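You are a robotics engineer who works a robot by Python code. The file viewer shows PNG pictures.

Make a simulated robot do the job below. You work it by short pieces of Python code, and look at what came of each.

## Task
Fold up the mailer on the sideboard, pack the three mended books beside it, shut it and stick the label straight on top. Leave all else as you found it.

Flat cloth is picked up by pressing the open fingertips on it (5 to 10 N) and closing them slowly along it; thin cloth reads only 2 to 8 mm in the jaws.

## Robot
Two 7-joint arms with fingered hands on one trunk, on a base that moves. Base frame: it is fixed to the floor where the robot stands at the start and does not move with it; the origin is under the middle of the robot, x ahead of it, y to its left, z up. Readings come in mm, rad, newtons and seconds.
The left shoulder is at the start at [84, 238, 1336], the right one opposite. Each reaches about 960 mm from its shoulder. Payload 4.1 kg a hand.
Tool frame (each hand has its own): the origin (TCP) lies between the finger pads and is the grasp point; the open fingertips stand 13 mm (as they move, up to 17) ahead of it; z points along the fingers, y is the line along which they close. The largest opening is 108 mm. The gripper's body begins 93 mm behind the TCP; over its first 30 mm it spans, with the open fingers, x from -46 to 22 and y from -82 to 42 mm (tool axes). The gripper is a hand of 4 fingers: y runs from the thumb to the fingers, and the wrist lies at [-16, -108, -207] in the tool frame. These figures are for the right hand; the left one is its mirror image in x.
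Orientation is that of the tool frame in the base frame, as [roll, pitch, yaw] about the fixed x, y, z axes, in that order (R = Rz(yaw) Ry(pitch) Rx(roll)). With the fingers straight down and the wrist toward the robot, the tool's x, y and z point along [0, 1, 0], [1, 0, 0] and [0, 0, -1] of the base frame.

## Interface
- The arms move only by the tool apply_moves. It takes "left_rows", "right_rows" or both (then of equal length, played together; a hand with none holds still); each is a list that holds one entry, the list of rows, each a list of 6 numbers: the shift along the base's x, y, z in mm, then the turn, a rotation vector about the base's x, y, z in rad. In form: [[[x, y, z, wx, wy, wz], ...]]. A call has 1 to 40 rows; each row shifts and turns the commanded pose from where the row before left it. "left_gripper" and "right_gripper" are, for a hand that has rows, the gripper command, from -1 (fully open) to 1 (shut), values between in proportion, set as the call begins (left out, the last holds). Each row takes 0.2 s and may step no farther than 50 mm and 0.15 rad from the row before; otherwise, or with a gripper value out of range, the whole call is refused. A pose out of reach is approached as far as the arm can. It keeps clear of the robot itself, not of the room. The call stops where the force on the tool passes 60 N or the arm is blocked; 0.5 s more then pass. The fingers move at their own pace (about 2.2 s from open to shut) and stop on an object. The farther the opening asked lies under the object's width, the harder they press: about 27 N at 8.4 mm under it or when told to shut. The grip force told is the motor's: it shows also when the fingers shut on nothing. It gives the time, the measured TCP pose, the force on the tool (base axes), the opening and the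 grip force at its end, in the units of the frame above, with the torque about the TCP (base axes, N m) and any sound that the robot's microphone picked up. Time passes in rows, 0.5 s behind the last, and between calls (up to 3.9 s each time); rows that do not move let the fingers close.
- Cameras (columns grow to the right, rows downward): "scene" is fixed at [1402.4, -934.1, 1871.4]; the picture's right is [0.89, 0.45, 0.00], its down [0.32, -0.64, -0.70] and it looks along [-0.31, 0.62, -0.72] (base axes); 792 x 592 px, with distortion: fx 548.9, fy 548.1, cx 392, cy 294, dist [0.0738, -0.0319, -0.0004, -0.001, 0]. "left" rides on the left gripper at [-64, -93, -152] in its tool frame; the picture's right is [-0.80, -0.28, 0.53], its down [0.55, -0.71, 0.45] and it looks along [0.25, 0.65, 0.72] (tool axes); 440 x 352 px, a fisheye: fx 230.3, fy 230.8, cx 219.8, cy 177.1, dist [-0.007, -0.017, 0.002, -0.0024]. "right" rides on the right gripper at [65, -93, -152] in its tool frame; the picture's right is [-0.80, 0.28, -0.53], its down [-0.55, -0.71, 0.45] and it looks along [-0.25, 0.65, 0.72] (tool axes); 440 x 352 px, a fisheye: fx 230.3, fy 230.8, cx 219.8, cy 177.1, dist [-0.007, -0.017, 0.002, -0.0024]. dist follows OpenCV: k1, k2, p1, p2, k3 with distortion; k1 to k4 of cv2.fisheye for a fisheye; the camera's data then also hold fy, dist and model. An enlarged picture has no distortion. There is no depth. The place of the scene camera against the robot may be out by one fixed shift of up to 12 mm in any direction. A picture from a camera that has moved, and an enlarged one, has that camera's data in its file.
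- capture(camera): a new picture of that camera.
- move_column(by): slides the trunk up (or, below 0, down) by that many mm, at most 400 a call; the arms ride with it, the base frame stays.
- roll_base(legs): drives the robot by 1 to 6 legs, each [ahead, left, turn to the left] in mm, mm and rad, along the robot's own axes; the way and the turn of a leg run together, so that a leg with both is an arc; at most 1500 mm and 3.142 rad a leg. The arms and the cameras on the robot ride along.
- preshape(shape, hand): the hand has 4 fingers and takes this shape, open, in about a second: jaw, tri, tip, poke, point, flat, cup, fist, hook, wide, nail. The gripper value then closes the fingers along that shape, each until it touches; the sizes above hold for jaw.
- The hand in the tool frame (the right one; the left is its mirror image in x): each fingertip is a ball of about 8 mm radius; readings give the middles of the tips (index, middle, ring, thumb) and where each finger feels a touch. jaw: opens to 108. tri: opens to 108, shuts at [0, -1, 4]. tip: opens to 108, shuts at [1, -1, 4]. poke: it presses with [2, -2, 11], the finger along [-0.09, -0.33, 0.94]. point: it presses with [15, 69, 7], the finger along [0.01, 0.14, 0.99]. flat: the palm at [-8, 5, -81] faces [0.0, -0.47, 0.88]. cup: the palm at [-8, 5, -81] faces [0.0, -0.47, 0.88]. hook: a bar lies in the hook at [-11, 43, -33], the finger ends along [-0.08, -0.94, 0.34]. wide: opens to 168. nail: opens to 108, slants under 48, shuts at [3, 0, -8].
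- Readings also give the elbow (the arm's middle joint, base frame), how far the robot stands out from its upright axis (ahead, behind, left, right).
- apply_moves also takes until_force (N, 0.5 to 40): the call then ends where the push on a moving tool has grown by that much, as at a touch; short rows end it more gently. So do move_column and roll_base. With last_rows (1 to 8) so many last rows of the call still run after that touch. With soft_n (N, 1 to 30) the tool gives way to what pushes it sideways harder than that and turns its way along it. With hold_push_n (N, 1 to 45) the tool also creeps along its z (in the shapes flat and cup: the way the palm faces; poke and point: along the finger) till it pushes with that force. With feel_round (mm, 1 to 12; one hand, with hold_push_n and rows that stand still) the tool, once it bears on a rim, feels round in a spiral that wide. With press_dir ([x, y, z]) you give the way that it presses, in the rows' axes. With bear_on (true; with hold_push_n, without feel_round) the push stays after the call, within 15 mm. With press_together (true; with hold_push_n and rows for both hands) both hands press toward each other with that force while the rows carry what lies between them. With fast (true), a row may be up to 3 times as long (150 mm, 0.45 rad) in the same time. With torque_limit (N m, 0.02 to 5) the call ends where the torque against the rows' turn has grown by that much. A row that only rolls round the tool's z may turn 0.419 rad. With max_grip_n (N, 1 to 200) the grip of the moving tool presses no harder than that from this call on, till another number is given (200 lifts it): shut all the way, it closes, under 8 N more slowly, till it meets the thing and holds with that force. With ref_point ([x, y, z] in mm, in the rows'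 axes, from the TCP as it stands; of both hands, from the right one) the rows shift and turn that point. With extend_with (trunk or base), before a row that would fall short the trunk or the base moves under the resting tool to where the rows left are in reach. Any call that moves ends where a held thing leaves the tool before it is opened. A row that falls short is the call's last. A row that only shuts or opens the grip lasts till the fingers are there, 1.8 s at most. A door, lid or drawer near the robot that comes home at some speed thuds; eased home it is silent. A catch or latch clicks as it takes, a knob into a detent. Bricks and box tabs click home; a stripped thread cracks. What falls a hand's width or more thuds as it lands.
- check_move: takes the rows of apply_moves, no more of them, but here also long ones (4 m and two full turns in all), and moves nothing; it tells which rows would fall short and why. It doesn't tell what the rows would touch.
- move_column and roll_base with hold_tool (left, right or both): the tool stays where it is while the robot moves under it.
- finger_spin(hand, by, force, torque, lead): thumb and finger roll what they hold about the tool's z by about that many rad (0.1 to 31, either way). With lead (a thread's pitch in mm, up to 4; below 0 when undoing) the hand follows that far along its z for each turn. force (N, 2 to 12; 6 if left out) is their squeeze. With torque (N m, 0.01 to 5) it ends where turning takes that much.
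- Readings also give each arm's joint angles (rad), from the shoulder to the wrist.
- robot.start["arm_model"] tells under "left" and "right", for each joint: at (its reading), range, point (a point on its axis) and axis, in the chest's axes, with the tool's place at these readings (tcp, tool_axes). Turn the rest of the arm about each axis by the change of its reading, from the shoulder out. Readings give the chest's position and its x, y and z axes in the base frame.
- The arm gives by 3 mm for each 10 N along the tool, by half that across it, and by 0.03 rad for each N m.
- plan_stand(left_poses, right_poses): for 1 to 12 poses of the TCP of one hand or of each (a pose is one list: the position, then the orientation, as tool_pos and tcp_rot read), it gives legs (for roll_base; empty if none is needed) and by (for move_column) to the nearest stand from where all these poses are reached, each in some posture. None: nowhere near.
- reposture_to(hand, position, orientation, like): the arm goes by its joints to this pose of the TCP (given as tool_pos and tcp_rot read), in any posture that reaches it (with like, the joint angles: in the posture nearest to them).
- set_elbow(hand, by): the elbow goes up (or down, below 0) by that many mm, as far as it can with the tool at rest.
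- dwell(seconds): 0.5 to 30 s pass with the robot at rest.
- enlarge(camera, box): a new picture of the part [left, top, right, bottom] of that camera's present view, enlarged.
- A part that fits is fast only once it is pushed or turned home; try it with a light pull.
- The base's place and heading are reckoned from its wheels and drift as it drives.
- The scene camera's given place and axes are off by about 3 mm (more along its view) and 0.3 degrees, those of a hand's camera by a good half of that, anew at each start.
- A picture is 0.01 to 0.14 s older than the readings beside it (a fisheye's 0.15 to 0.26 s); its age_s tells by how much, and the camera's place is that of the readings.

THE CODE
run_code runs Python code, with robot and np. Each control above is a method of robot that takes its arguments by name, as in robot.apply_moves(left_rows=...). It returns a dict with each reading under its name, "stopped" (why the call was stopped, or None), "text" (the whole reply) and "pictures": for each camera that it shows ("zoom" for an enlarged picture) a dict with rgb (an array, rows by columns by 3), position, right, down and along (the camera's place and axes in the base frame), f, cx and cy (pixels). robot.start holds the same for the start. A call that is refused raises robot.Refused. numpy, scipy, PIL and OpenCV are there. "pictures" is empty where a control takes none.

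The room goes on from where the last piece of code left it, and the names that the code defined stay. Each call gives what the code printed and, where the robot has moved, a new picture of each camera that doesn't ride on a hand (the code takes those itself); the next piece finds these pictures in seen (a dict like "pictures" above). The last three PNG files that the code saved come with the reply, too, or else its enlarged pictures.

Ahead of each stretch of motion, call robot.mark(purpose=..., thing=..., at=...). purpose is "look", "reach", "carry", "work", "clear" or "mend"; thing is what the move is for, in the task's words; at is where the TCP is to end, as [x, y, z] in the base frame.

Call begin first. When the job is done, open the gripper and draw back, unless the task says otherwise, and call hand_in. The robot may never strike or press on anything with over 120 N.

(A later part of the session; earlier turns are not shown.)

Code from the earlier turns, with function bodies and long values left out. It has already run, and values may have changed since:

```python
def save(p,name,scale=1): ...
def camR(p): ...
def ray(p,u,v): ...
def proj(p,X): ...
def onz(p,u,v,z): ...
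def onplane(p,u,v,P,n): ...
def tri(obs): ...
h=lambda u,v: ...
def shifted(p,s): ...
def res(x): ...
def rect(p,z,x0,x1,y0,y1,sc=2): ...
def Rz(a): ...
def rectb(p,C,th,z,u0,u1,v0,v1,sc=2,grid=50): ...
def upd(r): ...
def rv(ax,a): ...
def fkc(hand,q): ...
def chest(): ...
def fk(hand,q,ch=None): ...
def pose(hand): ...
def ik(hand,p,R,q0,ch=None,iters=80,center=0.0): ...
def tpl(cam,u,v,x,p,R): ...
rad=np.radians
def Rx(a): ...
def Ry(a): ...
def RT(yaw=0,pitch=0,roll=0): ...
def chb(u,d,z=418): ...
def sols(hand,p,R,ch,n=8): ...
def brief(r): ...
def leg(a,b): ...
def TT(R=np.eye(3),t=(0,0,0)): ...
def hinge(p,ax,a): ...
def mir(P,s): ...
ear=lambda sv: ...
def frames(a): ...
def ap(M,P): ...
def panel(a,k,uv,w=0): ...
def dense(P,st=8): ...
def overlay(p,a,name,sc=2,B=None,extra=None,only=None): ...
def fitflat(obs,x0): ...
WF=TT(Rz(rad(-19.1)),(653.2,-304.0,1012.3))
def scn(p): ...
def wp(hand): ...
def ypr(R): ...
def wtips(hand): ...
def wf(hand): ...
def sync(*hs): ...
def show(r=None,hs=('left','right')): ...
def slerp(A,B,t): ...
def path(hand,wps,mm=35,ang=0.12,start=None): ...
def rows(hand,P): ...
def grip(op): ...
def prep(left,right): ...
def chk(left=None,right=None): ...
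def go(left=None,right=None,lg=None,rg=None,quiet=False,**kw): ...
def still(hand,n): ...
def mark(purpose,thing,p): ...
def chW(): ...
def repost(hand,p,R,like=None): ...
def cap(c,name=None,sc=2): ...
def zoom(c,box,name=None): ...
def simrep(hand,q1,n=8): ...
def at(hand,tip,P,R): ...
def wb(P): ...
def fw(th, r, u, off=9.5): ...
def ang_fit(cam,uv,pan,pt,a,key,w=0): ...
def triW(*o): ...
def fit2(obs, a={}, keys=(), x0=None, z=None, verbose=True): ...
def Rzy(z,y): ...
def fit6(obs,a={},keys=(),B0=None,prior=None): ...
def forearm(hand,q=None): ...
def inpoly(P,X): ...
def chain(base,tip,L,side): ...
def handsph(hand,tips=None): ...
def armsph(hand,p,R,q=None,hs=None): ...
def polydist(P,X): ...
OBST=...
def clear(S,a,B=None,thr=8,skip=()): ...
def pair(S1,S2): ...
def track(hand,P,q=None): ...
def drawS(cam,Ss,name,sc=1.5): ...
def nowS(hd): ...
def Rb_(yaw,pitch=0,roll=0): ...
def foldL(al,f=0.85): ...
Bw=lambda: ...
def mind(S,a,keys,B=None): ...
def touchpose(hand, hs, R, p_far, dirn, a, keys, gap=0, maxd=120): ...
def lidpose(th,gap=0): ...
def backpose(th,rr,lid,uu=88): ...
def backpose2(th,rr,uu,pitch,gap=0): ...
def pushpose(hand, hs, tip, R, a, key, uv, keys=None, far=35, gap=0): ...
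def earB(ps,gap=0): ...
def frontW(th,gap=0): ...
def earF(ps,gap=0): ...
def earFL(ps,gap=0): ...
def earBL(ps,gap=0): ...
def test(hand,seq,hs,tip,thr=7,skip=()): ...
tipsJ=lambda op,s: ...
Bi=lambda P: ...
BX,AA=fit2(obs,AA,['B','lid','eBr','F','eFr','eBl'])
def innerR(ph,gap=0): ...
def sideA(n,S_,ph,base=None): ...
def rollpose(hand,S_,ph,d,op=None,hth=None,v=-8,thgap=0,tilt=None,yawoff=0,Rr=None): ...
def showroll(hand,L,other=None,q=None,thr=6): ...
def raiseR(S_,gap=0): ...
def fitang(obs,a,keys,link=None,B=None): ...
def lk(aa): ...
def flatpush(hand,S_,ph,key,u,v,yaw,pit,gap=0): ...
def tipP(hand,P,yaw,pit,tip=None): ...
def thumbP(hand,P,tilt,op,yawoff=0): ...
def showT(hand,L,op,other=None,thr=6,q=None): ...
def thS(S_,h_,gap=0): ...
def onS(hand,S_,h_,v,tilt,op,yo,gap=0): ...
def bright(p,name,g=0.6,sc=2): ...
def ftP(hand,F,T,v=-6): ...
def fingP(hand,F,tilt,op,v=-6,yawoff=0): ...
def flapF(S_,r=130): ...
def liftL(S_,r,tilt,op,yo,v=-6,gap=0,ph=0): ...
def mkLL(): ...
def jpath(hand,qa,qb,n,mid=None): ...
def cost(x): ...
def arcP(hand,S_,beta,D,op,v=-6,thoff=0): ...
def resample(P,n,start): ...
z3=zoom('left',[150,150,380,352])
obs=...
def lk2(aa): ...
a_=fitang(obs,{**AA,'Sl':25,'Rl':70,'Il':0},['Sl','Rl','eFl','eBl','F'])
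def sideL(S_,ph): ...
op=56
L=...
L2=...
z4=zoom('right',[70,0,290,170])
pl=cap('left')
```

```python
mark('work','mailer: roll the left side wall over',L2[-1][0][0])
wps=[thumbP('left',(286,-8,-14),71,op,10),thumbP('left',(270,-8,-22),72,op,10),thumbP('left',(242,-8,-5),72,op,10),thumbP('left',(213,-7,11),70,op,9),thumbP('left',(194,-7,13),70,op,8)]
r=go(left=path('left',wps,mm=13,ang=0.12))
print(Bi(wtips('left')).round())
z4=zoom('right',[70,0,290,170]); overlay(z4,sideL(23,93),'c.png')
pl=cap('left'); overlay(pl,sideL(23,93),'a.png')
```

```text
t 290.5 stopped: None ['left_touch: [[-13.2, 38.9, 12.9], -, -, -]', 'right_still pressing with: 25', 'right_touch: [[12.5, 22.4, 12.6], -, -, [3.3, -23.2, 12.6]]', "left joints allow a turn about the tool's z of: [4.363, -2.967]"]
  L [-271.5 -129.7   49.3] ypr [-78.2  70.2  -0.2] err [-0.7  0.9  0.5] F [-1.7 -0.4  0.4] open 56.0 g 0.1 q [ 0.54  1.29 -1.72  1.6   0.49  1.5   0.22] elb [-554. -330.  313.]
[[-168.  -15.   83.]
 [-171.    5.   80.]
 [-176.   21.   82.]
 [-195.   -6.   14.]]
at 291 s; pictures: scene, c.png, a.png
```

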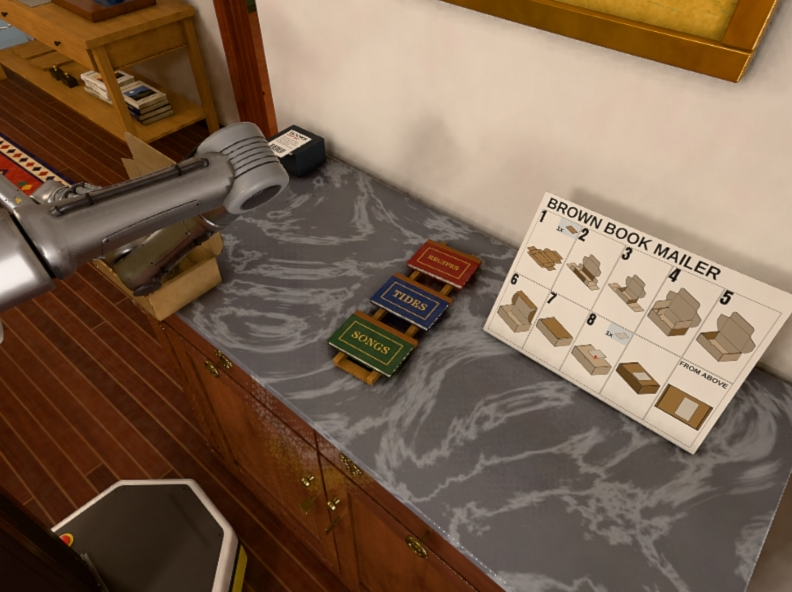

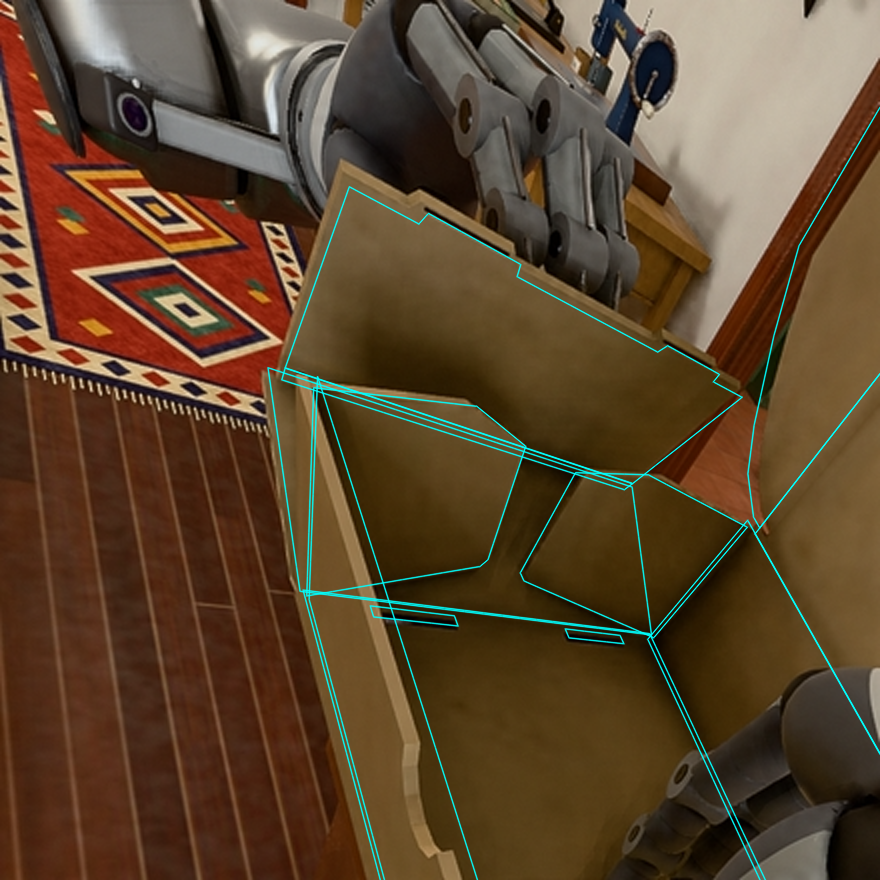

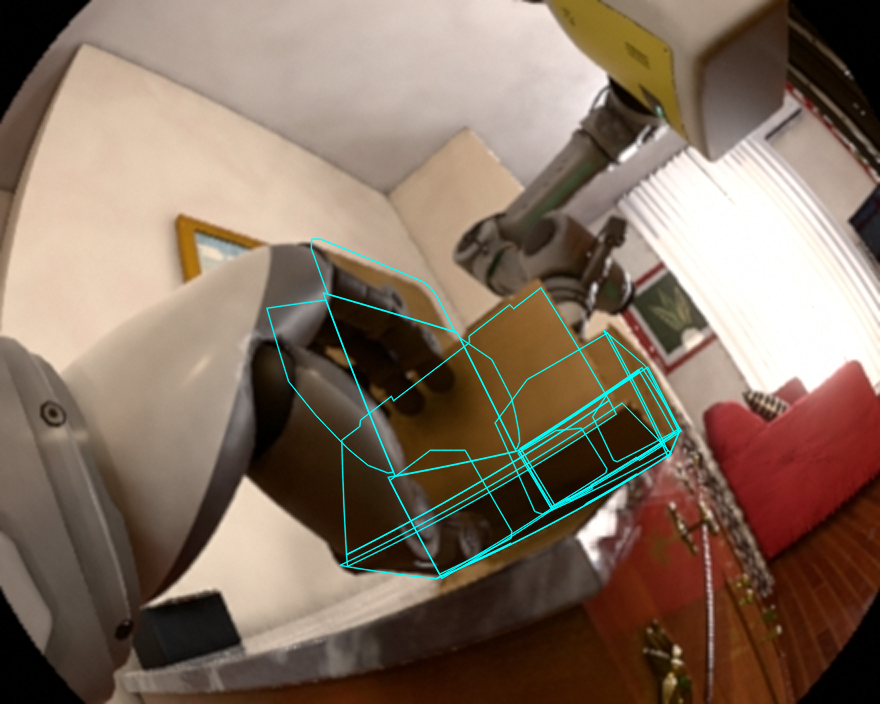

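```python
wps=[thumbP('left',(180,-7,14),70,op,8)]+[l[0] for l in L2]
r=go(left=path('left',wps,mm=9,ang=0.08),until_force=18)
show(hs=('right',))
print(Bi(wtips('left')).round())
z4=zoom('right',[70,0,290,170]); overlay(z4,L2[-1][1],'c.png')
pl=cap('left'); overlay(pl,L2[-1][1],'a.png')
```

```text
t 294.0 stopped: stopped in row 10 (left hand): the force on the tool changed by as much as was asked; the commanded pose now lies on the row's line, as far along as the tool got ['left_touch: [[-11.5, 33.9, 13.4], [5.1, 27.3, 11.7], -, [4.9, -40.2, 3.2]]', 'right_still pressing with: 25', 'right_touch: [[11.9, 15.6, 12.4], [-6.2, 17.6, 12.2], -, [3.5, -18.5, 12.3]]', "left joints allow a turn about the tool's z of: [6.283, -2.094]", "stopped in row 10 (left hand): the force on the tool changed by as much as was asked; the commanded pose now lies on the row's line, as far along as the tool got"]
  L [-230.9 -126.8   79. ] ypr [-82.6  60.5   0.2] err [0. 0. 0.] F [-7.4  0.1 -9. ] open 58.6 g 19.1 q [ 0.66  1.4  -1.75  1.82  0.42  1.22  0.28] elb [-563. -323.  359.]
  R [ -54.5 -120.1   17.2] ypr [48.   1.4  0.4] err [0.6 0.6 3.3] F [ 7.8  0.2 24.3] open 25.5 g 0.0 q [ 1.56  0.4  -2.18  2.2   0.1  -0.99  2.02] elb [286. -51. 417.]
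[[-122.  -14.  105.]
 [-127.    3.  103.]
 [-131.   19.  105.]
 [-165.   -4.   37.]]
at 294 s; pictures: scene, c.png, a.png
```

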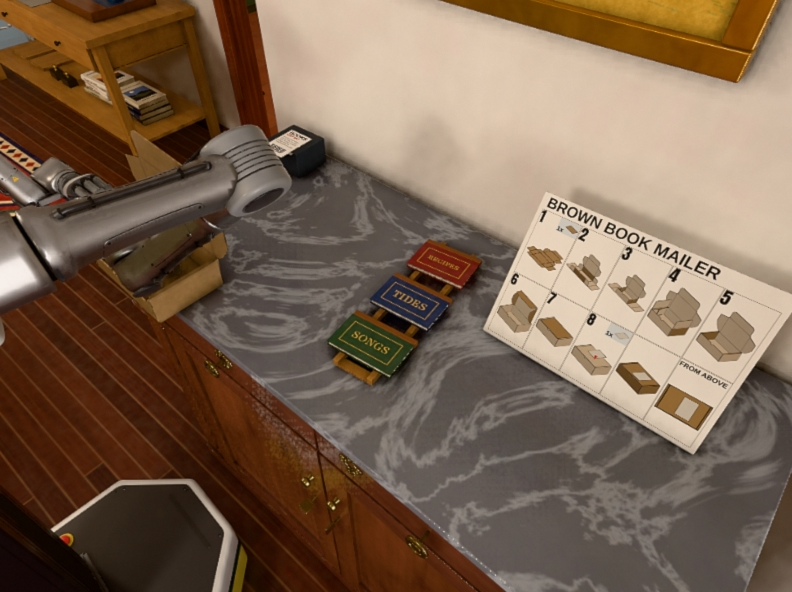

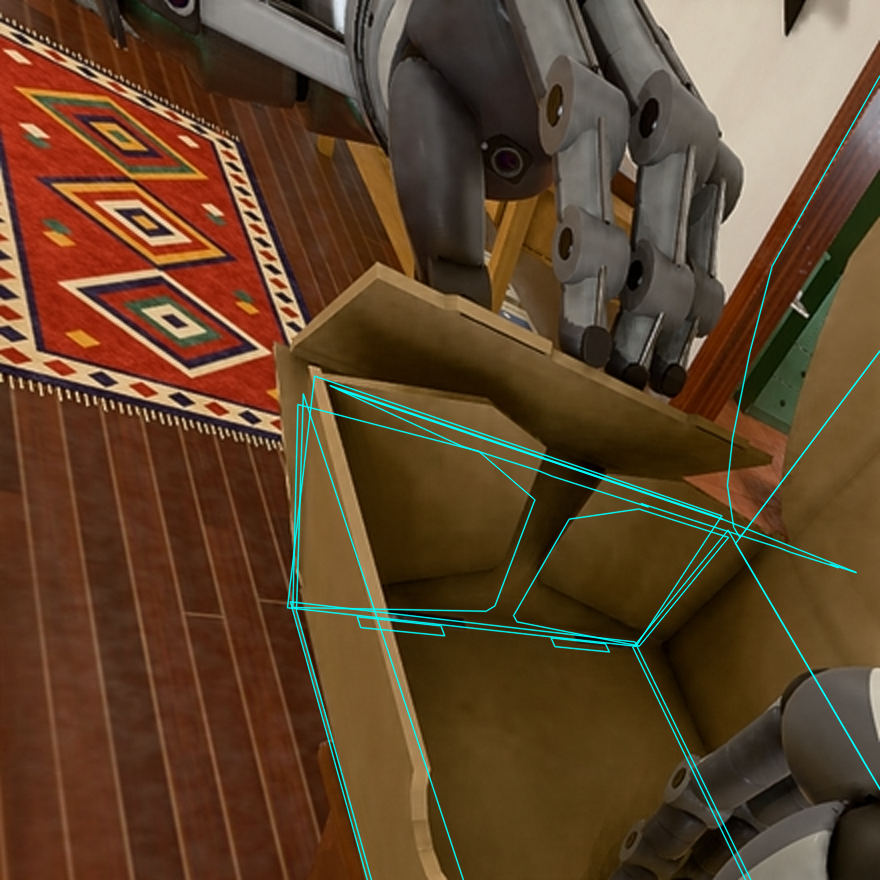

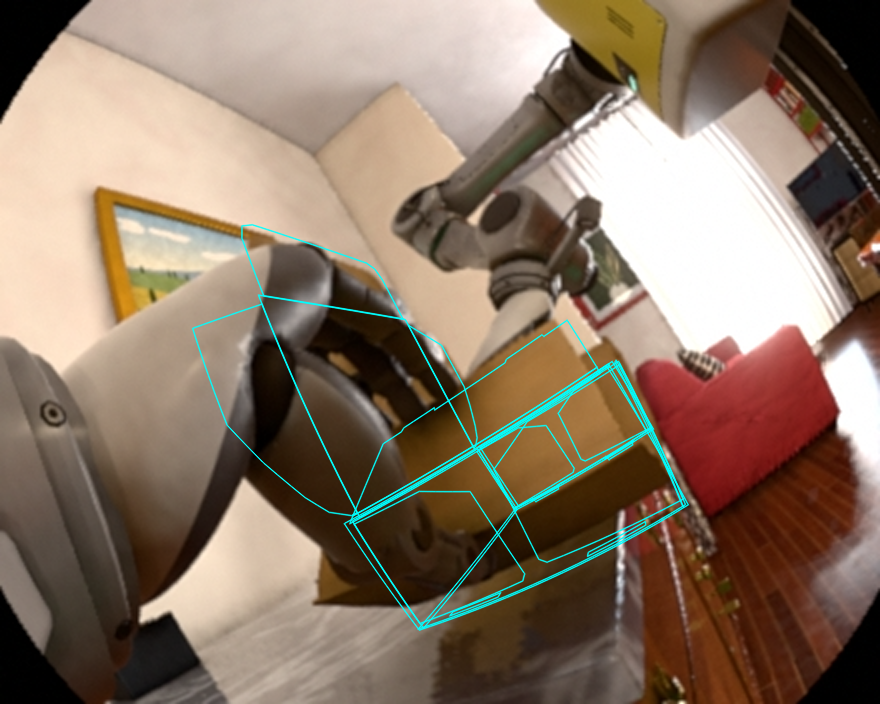

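```python
z4=zoom('right',[100,40,270,140]); bright(z4,'a.png',g=0.45)
z3=zoom('left',[260,150,370,270]); bright(z3,'b.png')
```

```text
at 294 s; pictures: a.png, b.png
```

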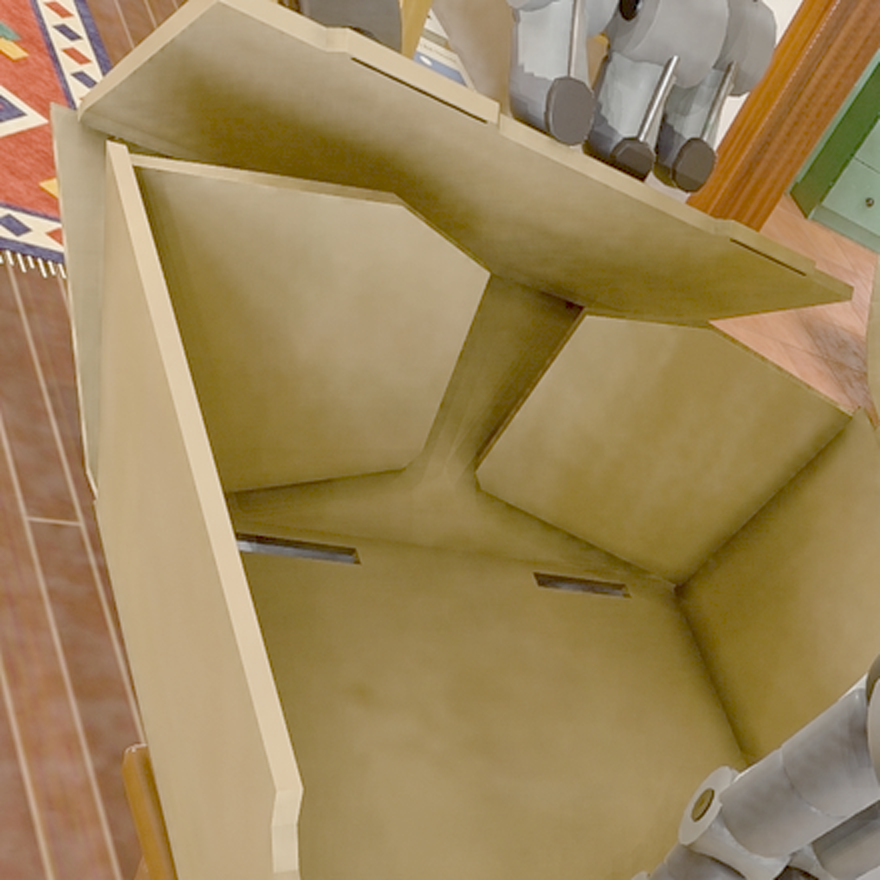

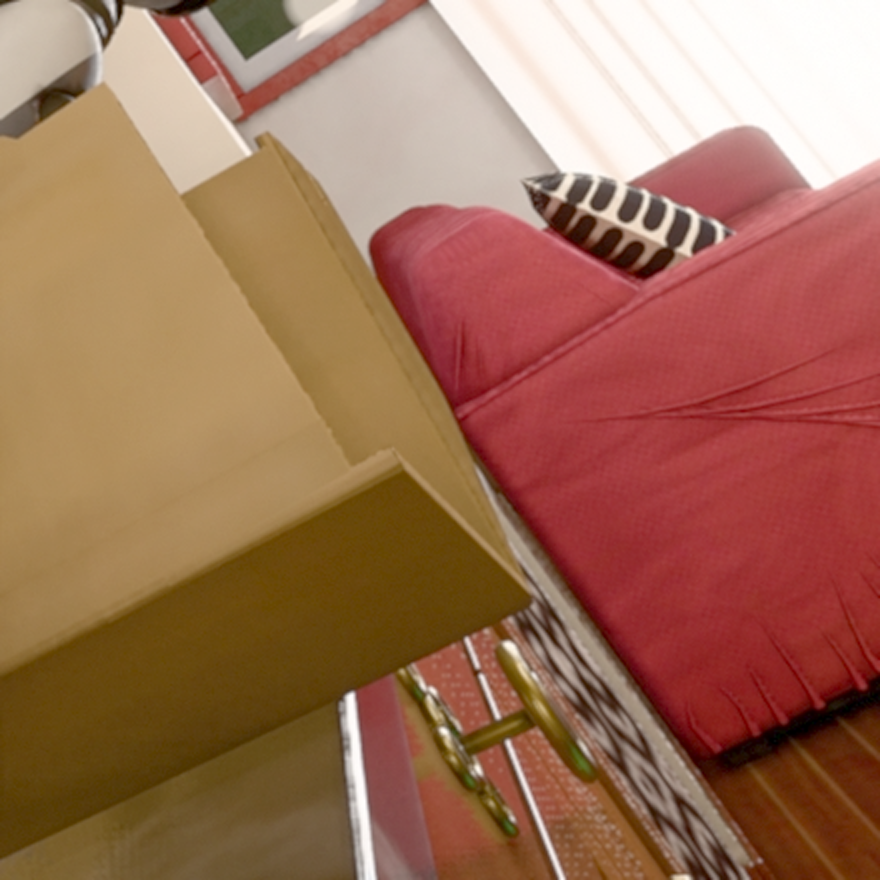

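```python
pr=cap('right')
obs=[(z4,*h(358,556),'base',(-110,-25.5),0),(z4,*h(535,580),'base',(-110,25.5),0),(z4,*h(628,591),'base',(-110,56.5),0),(z4,*h(52,103),'Sl',(-190,-78),-1.5),(z4,*h(218,3),'Il',(-268,-71.5),0),(z4,*h(851,298),'Il',(-268,71.5),0),
     (z4,*h(117,143),'F',(-113.5,-150),-1.5),(z4,*h(858,408),'B',(-113.5,150),-1.5),(z4,*h(490,273),'eFl',(-186,-132),0),(z4,*h(410,466),'eFl',(-185,-81),0),(z4,*h(588,315),'eBl',(-186,132),0),(z4,*h(478,482),'eBl',(-185,81),0),(z4,*h(398,202),'eFl',(-162,-145),0),
     (z3,*h(104,84),'Il',(-268,-71.5),-3),(z3,*h(395,455),'Sl',(-190,-78),-3),(z3,*h(265,134),'F',(-113.5,-150),-3),(z3,*h(531,602),'Sl',(-116,-78),-3)]
def pri(B,aa): return [ap(B,[116,40,-3])[2]+2.5,(ap(B,[116,-40,-3])[2]+2.5)*.5]
B_,a_=fit6(obs,{**AA,'Sl':35,'Rl':90,'Il':5},['Sl','Rl','Il','eFl','eBl','F','B'],prior=pri)
overlay(z4,a_,'a.png',B=B_); overlay(z3,a_,'b.png',B=B_)
```

```text
pose [ -79.21 -109.98    7.54    0.27    3.45    2.7 ] {'Sl': np.float64(26.7), 'Rl': np.float64(130.6), 'Il': np.float64(-25.4), 'eFl': np.float64(73.9), 'eBl': np.float64(75.7), 'F': np.float64(84.2), 'B': np.float64(84.1)} res [0.9 0.9 0.9 1.5 0.8 1.  0.5 0.2 1.  0.6 0.4 1.2 1.4 1.8 1.7 1.2 0.9]
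at 294 s; pictures: a.png, b.png
```

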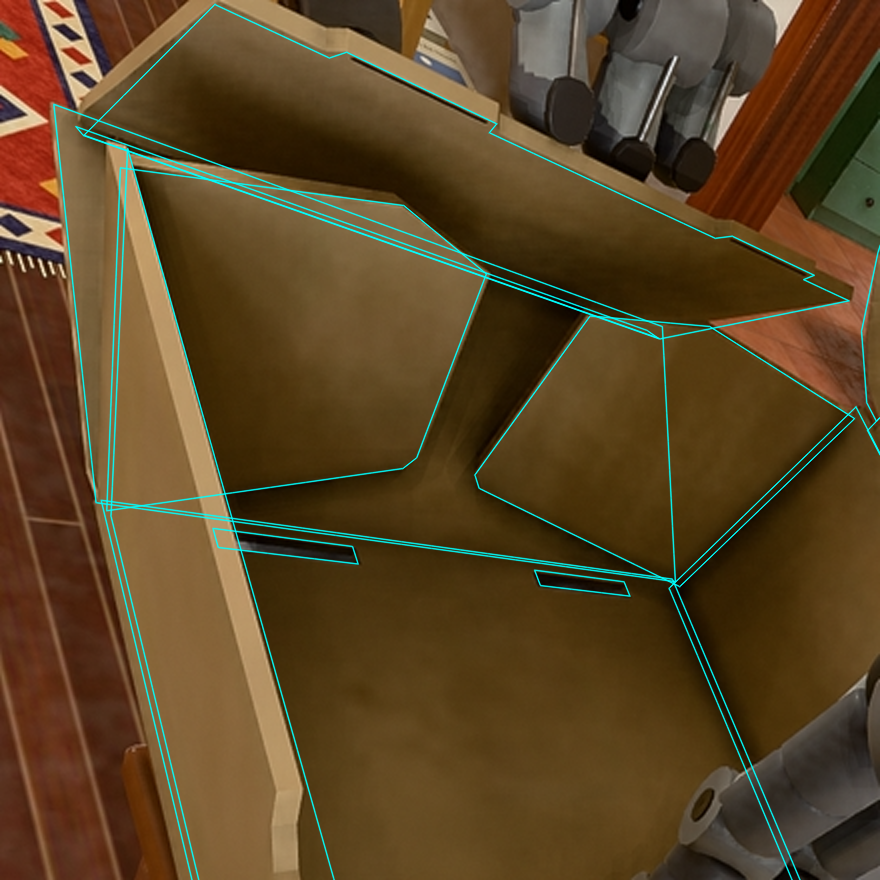

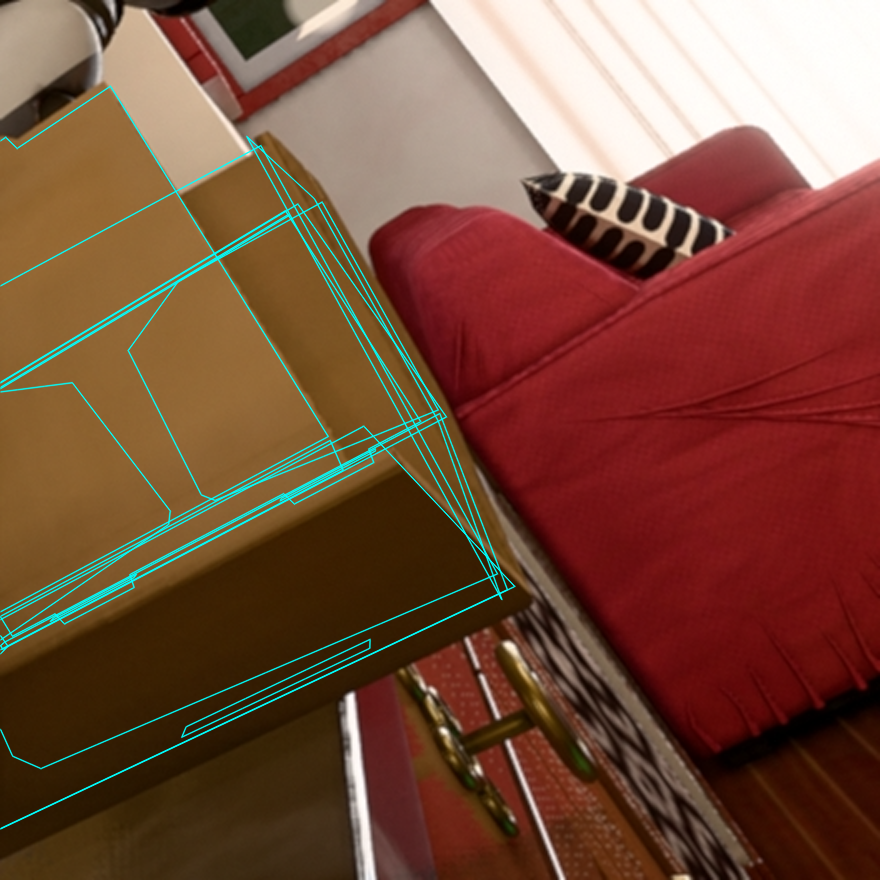

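```python
BX=WF@TT(Rz(rad(2.8)),(-80.5,-110,0.5)); AA.update(F=84,B=84.5,eFl=74,eBl=75)
print(Bi(wtips('left')).round())
wps=[thumbP('left',(184,-6,22),62,52,6),thumbP('left',(192,-6,12),60,50,5)]
mark('mend','mailer: left ears',wps[-1][0])
r=go(left=path('left',wps,mm=8,ang=0.08),lg=grip(50))
show(hs=('right',)); print(Bi(wtips('left')).round())
z4=zoom('right',[100,40,270,140]); overlay(z4,sideL(20,112),'a.png')
pl=cap('left'); overlay(pl,sideL(20,112),'b.png')
```

```text
[[-129.  -16.  105.]
 [-135.    2.  103.]
 [-138.   18.  105.]
 [-172.   -6.   37.]]
t 296.1 stopped: stopped in row 6 (left hand): the held thing left the tool; the commanded pose is now the measured one ['left_touch: [-, [5.1, 31.3, 11.7], -, -]', 'right_still pressing with: 25', 'right_touch: [[11.9, 20.3, 12.5], -, -, [3.8, -24.9, 12.9]]', "left joints allow a turn about the tool's z of: [6.283, -2.443]", 'stopped in row 6 (left hand): the held thing left the tool; the commanded pose is now the measured one']
  L [-256.4 -126.9   50. ] ypr [-82.7  60.6  -0.1] err [0. 0. 0.] F [-1.3  0.1  1.4] open 50.9 g 0.1 q [ 0.63  1.35 -1.75  1.68  0.4   1.32  0.29] elb [-559. -324.  342.]
  R [ -56.  -122.2   13.6] ypr [48.2  0.3  0.2] err [-0.9 -1.5 -0.3] F [ 1.4 -0.3 22.5] open 26.4 g 0.0 q [ 1.56  0.39 -2.18  2.19  0.12 -0.98  2.01] elb [277. -48. 412.]
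[[-154.  -17.   79.]
 [-158.    3.   76.]
 [-161.   20.   78.]
 [-190.   -6.   19.]]
at 296 s; pictures: scene, a.png, b.png
```

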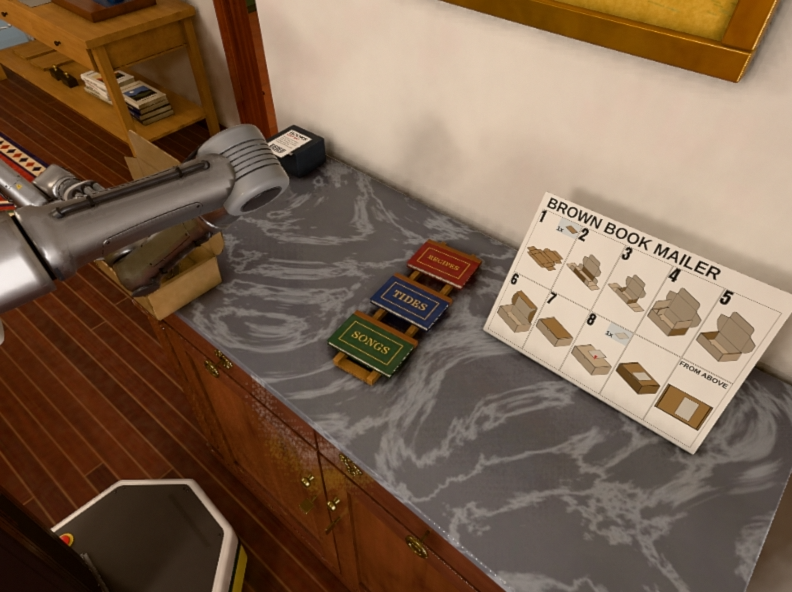

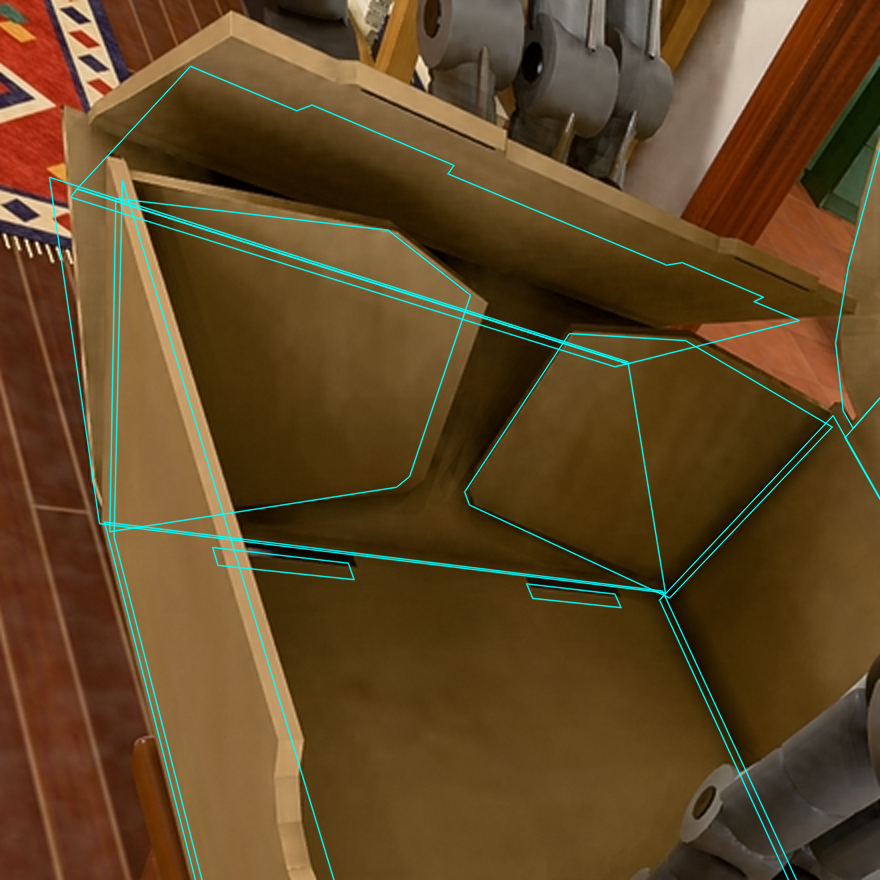

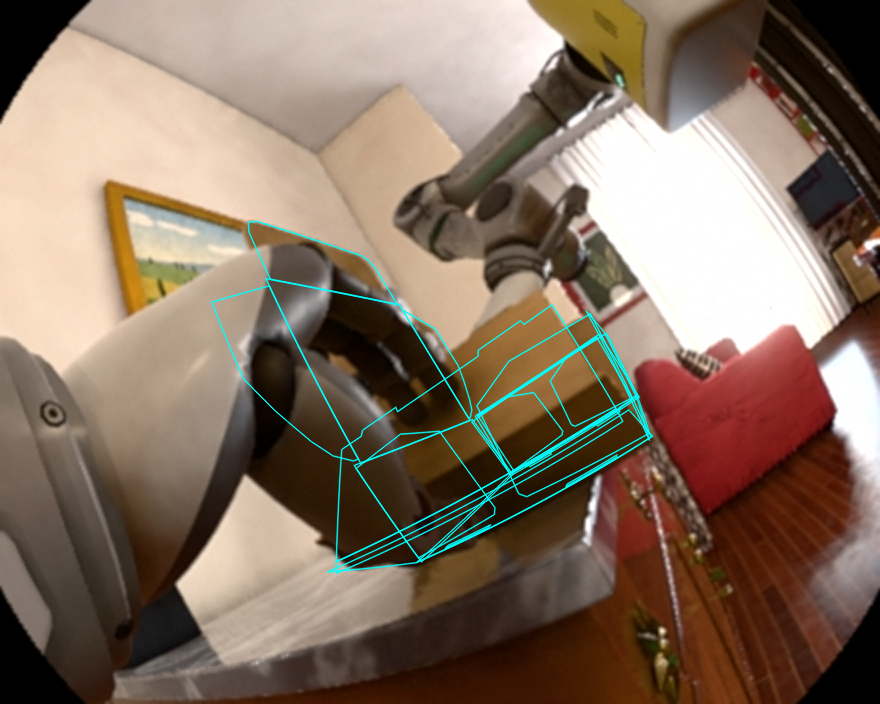

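```python
bright(z4,'a.png',g=0.45)
z3=zoom('left',[250,130,360,250]); bright(z3,'b.png')
```

```text
at 296 s; pictures: a.png, b.png
```

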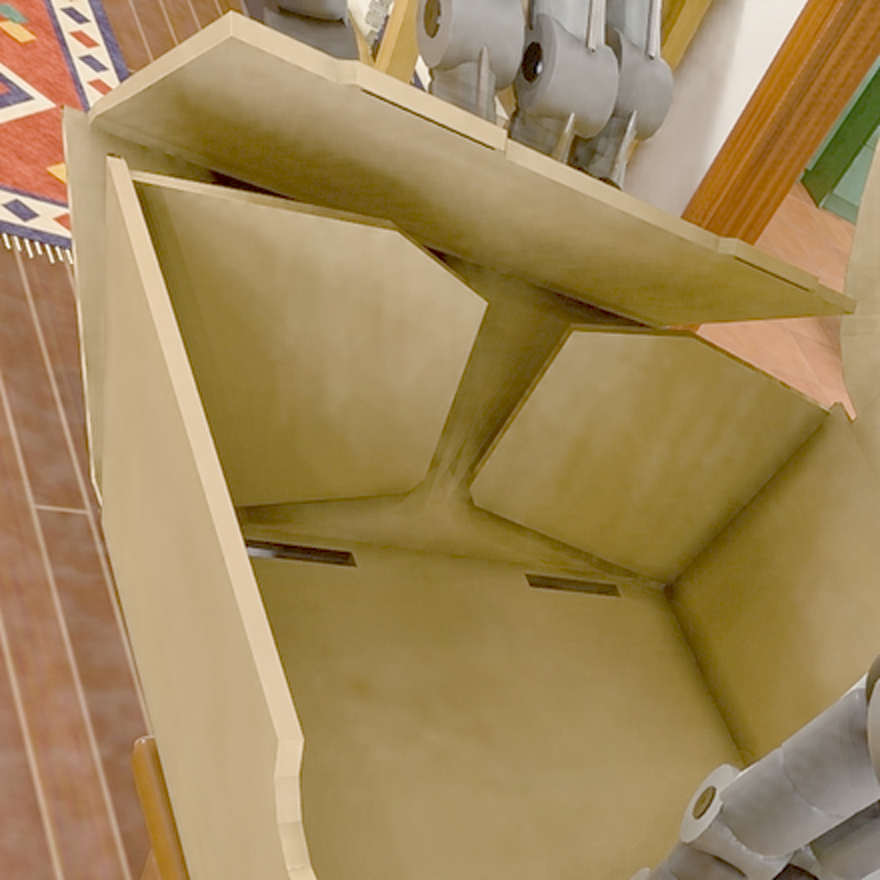

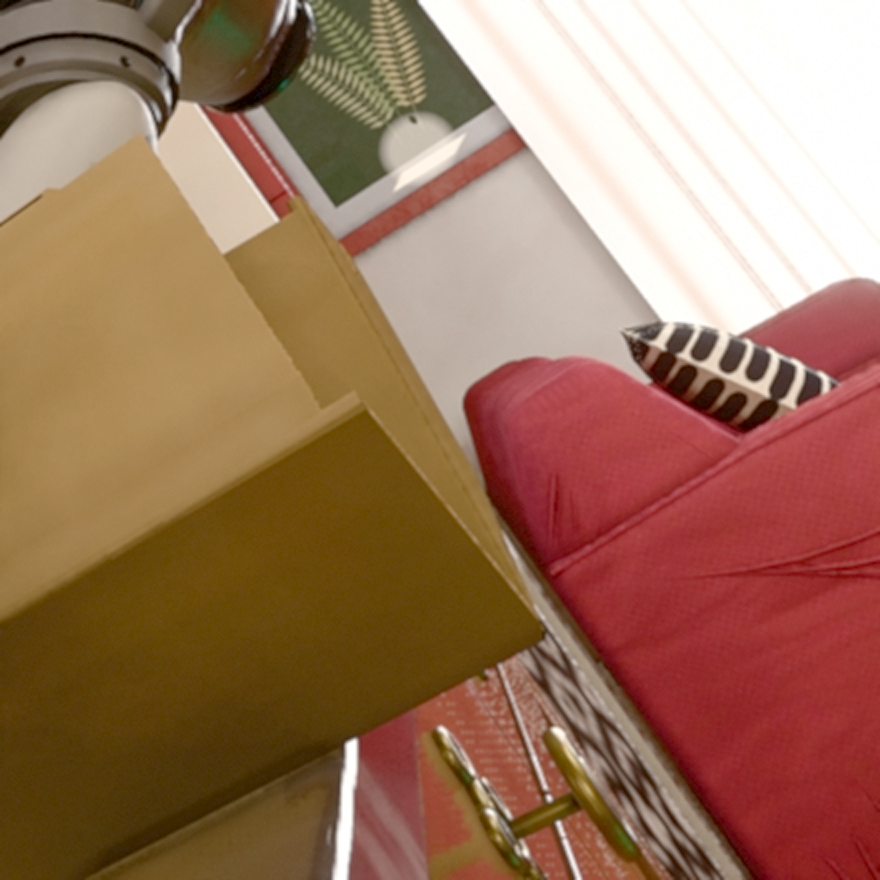

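```python
obs=[(z4,*h(354,560),'base',(-110,-25.5),0),(z4,*h(526,581),'base',(-110,25.5),0),(z4,*h(619,591),'base',(-110,56.5),0),(z4,*h(63,107),'Sl',(-190,-78),-1.5),(z4,*h(232,38),'Il',(-268,-71.5),0),(z4,*h(853,312),'Il',(-268,71.5),0),
     (z4,*h(115,157),'F',(-113.5,-150),-1.5),(z4,*h(838,404),'B',(-113.5,150),-1.5),(z4,*h(488,303),'eFl',(-186,-132),0),(z4,*h(418,487),'eFl',(-185,-81),0),(z4,*h(574,329),'eBl',(-186,132),0),(z4,*h(471,498),'eBl',(-185,81),0),(z4,*h(393,229),'eFl',(-162,-145),0),
     (z3,*h(141,134),'Il',(-268,-71.5),-3),(z3,*h(360,398),'Sl',(-190,-78),-3),(z3,*h(297,197),'F',(-113.5,-150),-3),(z3,*h(543,634),'Sl',(-116,-78),-3)]
B_,a_=fit2(obs,{**AA,'Sl':35,'Rl':95,'Il':0},['Sl','Rl','eFl','eBl','F','B'])
overlay(z4,a_,'a.png',B=B_); overlay(z3,a_,'b.png',B=B_)
```

```text
pose [ -85.06 -108.45    3.04] {'Sl': np.float64(35.8), 'Rl': np.float64(103.2), 'eFl': np.float64(79.0), 'eBl': np.float64(79.0), 'F': np.float64(83.9), 'B': np.float64(83.5)} res mm [1.1 1.1 1.5 1.7 0.4 0.8 1.  1.3 1.1 0.8 0.9 1.1 1.2 1.9 0.9 1.2 1. ]
at 296 s; pictures: a.png, b.png
```

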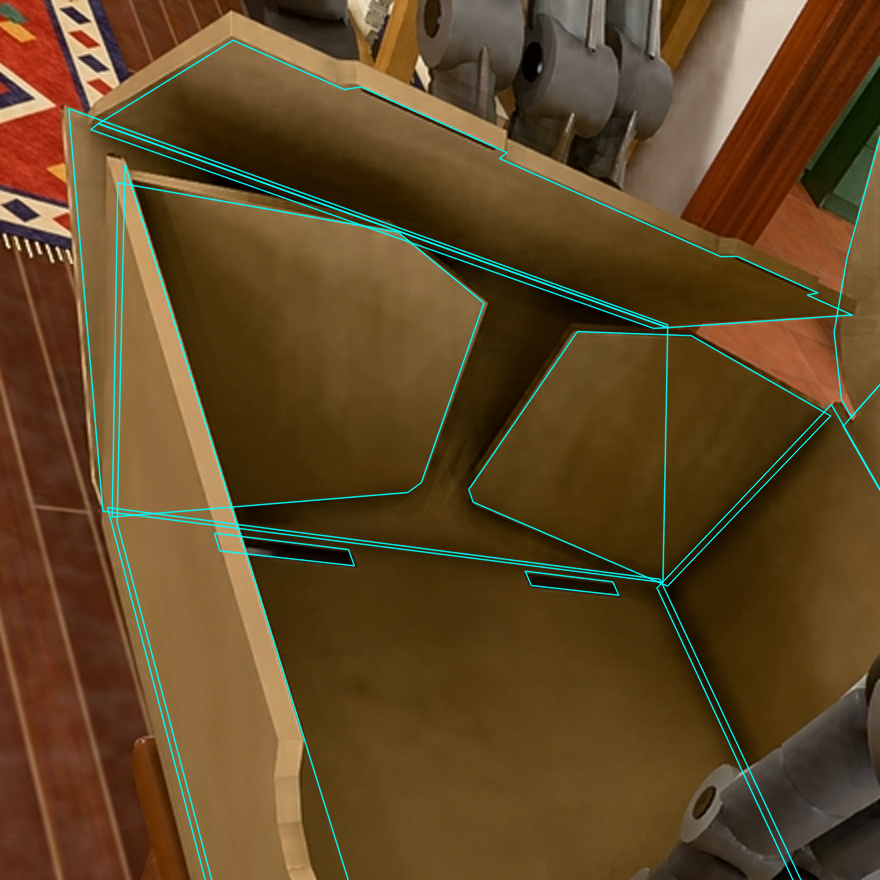

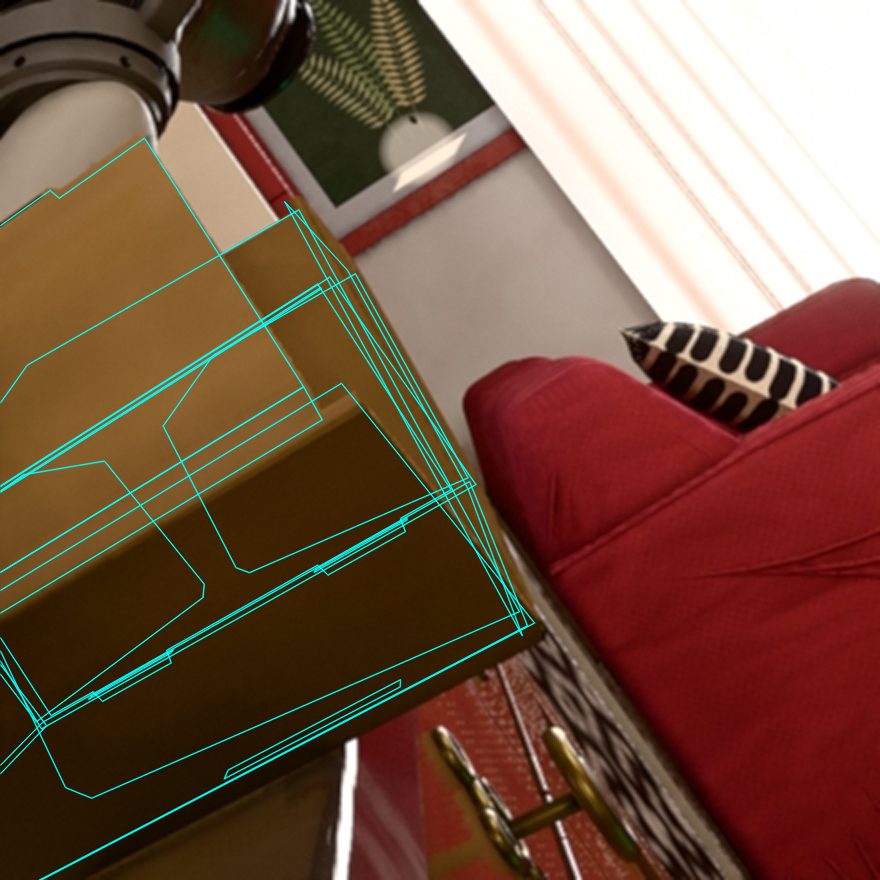

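```python
BX=B_; AA.update(F=84,B=84,eFl=79,eBl=79); op=50
print(Bi(wtips('left')).round())
L2=[(onS('left',38,65,-6,64,op,5),sideL(38,97)),(onS('left',53,62,-6,63,op,4),sideL(53,82)),(onS('left',66,60,-6,58,op,2),sideL(66,76)),(onS('left',77,58,-6,53,op,1),sideL(77,72)),(onS('left',85,55,-6,48,op,0),sideL(85,70))]
showT('left',L2,op,nowS('right'),thr=5)
mark('work','mailer: roll the left side wall over',L2[-1][0][0])
r=go(left=path('left',[l[0] for l in L2],mm=9,ang=0.08),until_force=13)
show(hs=('right',))
print(Bi(wtips('left')).round())
z4=zoom('right',[70,0,290,170]); overlay(z4,L2[-1][1],'c.png')
pl=cap('left'); overlay(pl,L2[-1][1],'a.png')
```

```text
[[-150.  -18.   79.]
 [-153.    2.   76.]
 [-157.   19.   78.]
 [-186.   -7.   19.]]
S38 ph97 idx [-142.  -15.   90.] th [-173.   -6.   31.] [ 0.58  1.34 -1.67  1.71  0.41  1.31  0.3 ] tip3-Sl:-1 tip0-Il:-0 tip1-Il:1 tip3-Rl:3 th-Sl:5 f0/tip1:124
S53 ph82 idx [-129.  -16.  101.] th [-161.   -6.   42.] [ 0.56  1.36 -1.62  1.76  0.38  1.25  0.34] tip0-Il:-1 tip1-Il:-1 tip3-Sl:-0 tip2-Il:4 f0/tip0:113
S66 ph76 idx [-113.  -16.  105.] th [-149.   -6.   49.] [ 0.58  1.38 -1.58  1.82  0.32  1.14  0.4 ] tip3-Sl:-0 tip0-Il:0 tip1-Il:1 tip2-Il:4 f0/tip1:98
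S77 ph72 idx [-97. -17. 105.] th [-138.   -6.   53.] [ 0.6   1.4  -1.56  1.88  0.26  1.02  0.46] tip3-Sl:-1 tip0-Il:2 tip1-Il:2 f0/tip1:83
S85 ph70 idx [-85. -18. 101.] th [-130.   -6.   52.] [ 0.62  1.41 -1.54  1.92  0.2   0.91  0.53] tip3-Sl:-1 tip0-Il:0 tip1-Il:0 tip3-eFl:4 tip2-Il:4 f0/tip1:69
t 299.5 stopped: None ['left_touch: [-, [12.3, 32.1, 12.6], -, [3.0, -27.2, 7.6]]', 'right_still pressing with: 25', 'right_touch: [-, -, -, [2.6, -25.1, 12.0]]', "left joints allow a turn about the tool's z of: [6.283, -1.047]"]
  L [-195.1 -123.5   79.1] ypr [-87.   47.9  -0.2] err [-0.6 -0.5 -0.8] F [-0.8  0.6  1.6] open 49.4 g 0.1 q [ 0.77  1.43 -1.74  1.94  0.3   0.93  0.42] elb [-563. -311.  381.]
  R [ -55.8 -122.2   13.6] ypr [48.1  0.1  0.2] err [-0.7 -1.4 -0.3] F [-0.5 -1.1 25.3] open 27.6 g 0.1 q [ 1.56  0.39 -2.18  2.19  0.13 -0.98  2.01] elb [279. -53. 416.]
[[ -87.  -17.  100.]
 [ -86.    0.  100.]
 [ -87.   18.  103.]
 [-130.   -7.   53.]]
at 300 s; pictures: scene, c.png, a.png
```

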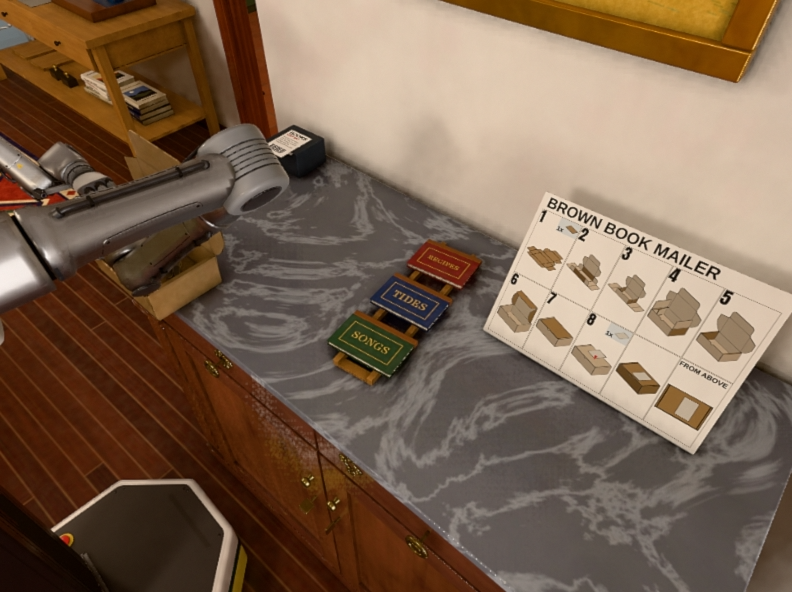

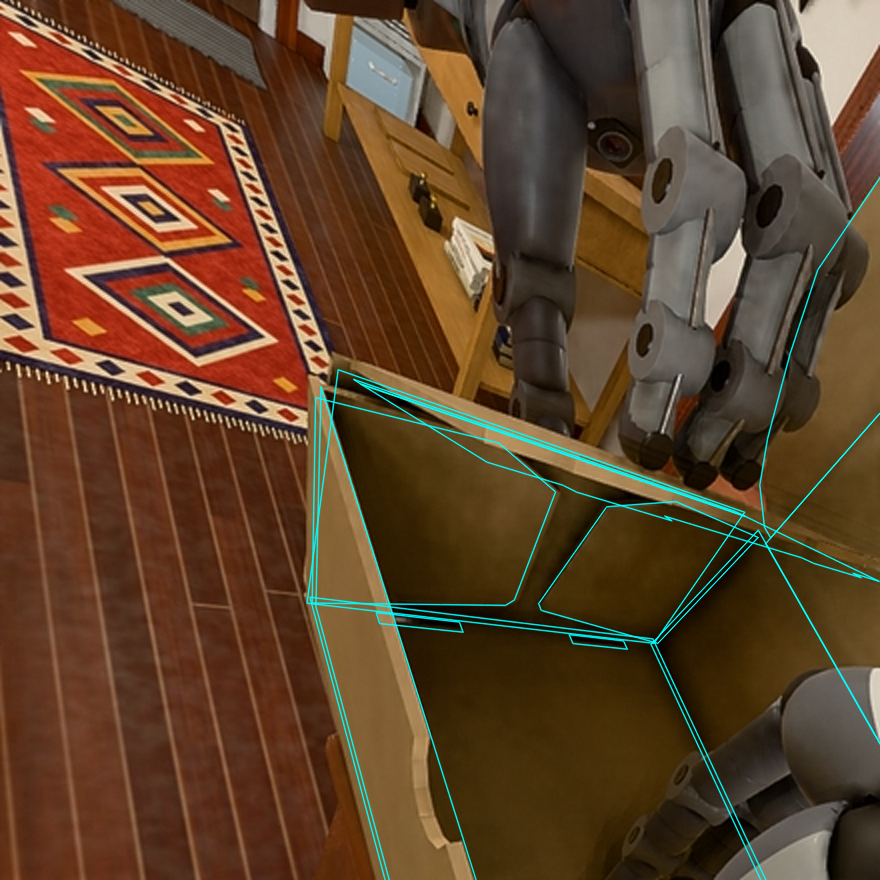

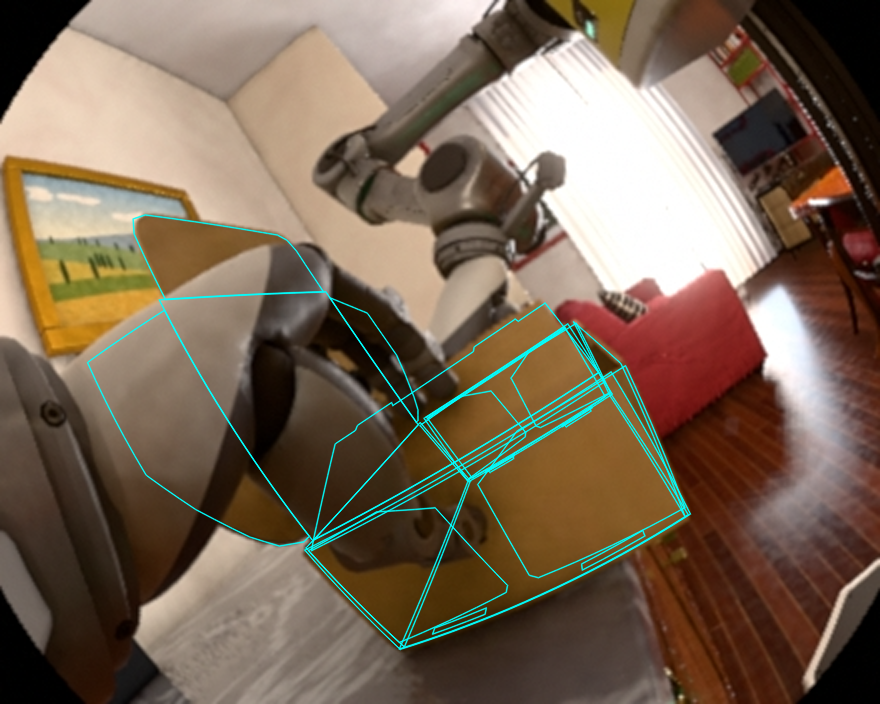

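```python
A_=[arcP('left',86,b,D,50) for b,D in[(12,47),(0,47),(-14,46.5),(-25,46)]]; print([x[1:] for x in A_])
r=go(left=path('left',[x[0] for x in A_],mm=7,ang=0.06),until_force=20)
show(hs=('right',))
print(Bi(wtips('left')).round())
a_={**sideL(86,118),'Rl':90,'Il':28}
z4=zoom('right',[70,0,290,170]); overlay(z4,a_,'c.png')
pl=cap('left'); overlay(pl,a_,'a.png')
```

```text
[(array([129.1,  50. ]), array([77.2, 91.4]), np.float64(38.6)), (array([128.7,  43.7]), array([74.2, 81.8]), np.float64(34.9)), (array([127.8,  31.5]), array([73.7, 70.3]), np.float64(35.6)), (array([127. ,  19.5]), array([75.5, 61.5]), np.float64(39.1))]
t 302.0 stopped: None ['left_touch: [[-9.6, 26.9, 6.6], [9.6, 27.1, 6.2], -, -]', 'right_still pressing with: 25', 'right_touch: [-, -, -, [2.7, -24.3, 13.9]]', "left joints allow a turn about the tool's z of: [6.283, -0.698]"]
  L [-186.3 -122.4   44. ] ypr [-87.   39.3   0. ] err [1.1 0.2 0.5] F [ 0.8 -1.   3.4] open 51.3 g 0.1 q [ 0.81  1.4  -1.79  1.96  0.26  0.76  0.43] elb [-559. -296.  379.]
  R [ -56.  -122.1   14. ] ypr [48.1  0.1  0.1] err [-0.9 -1.3  0.1] F [-0.7  0.7 23.3] open 25.8 g 0.0 q [ 1.57  0.39 -2.18  2.19  0.13 -0.98  2.01] elb [280. -50. 413.]
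[[ -72.  -18.   61.]
 [ -74.    1.   61.]
 [ -75.   19.   64.]
 [-126.   -6.   22.]]
at 302 s; pictures: scene, c.png, a.png
```

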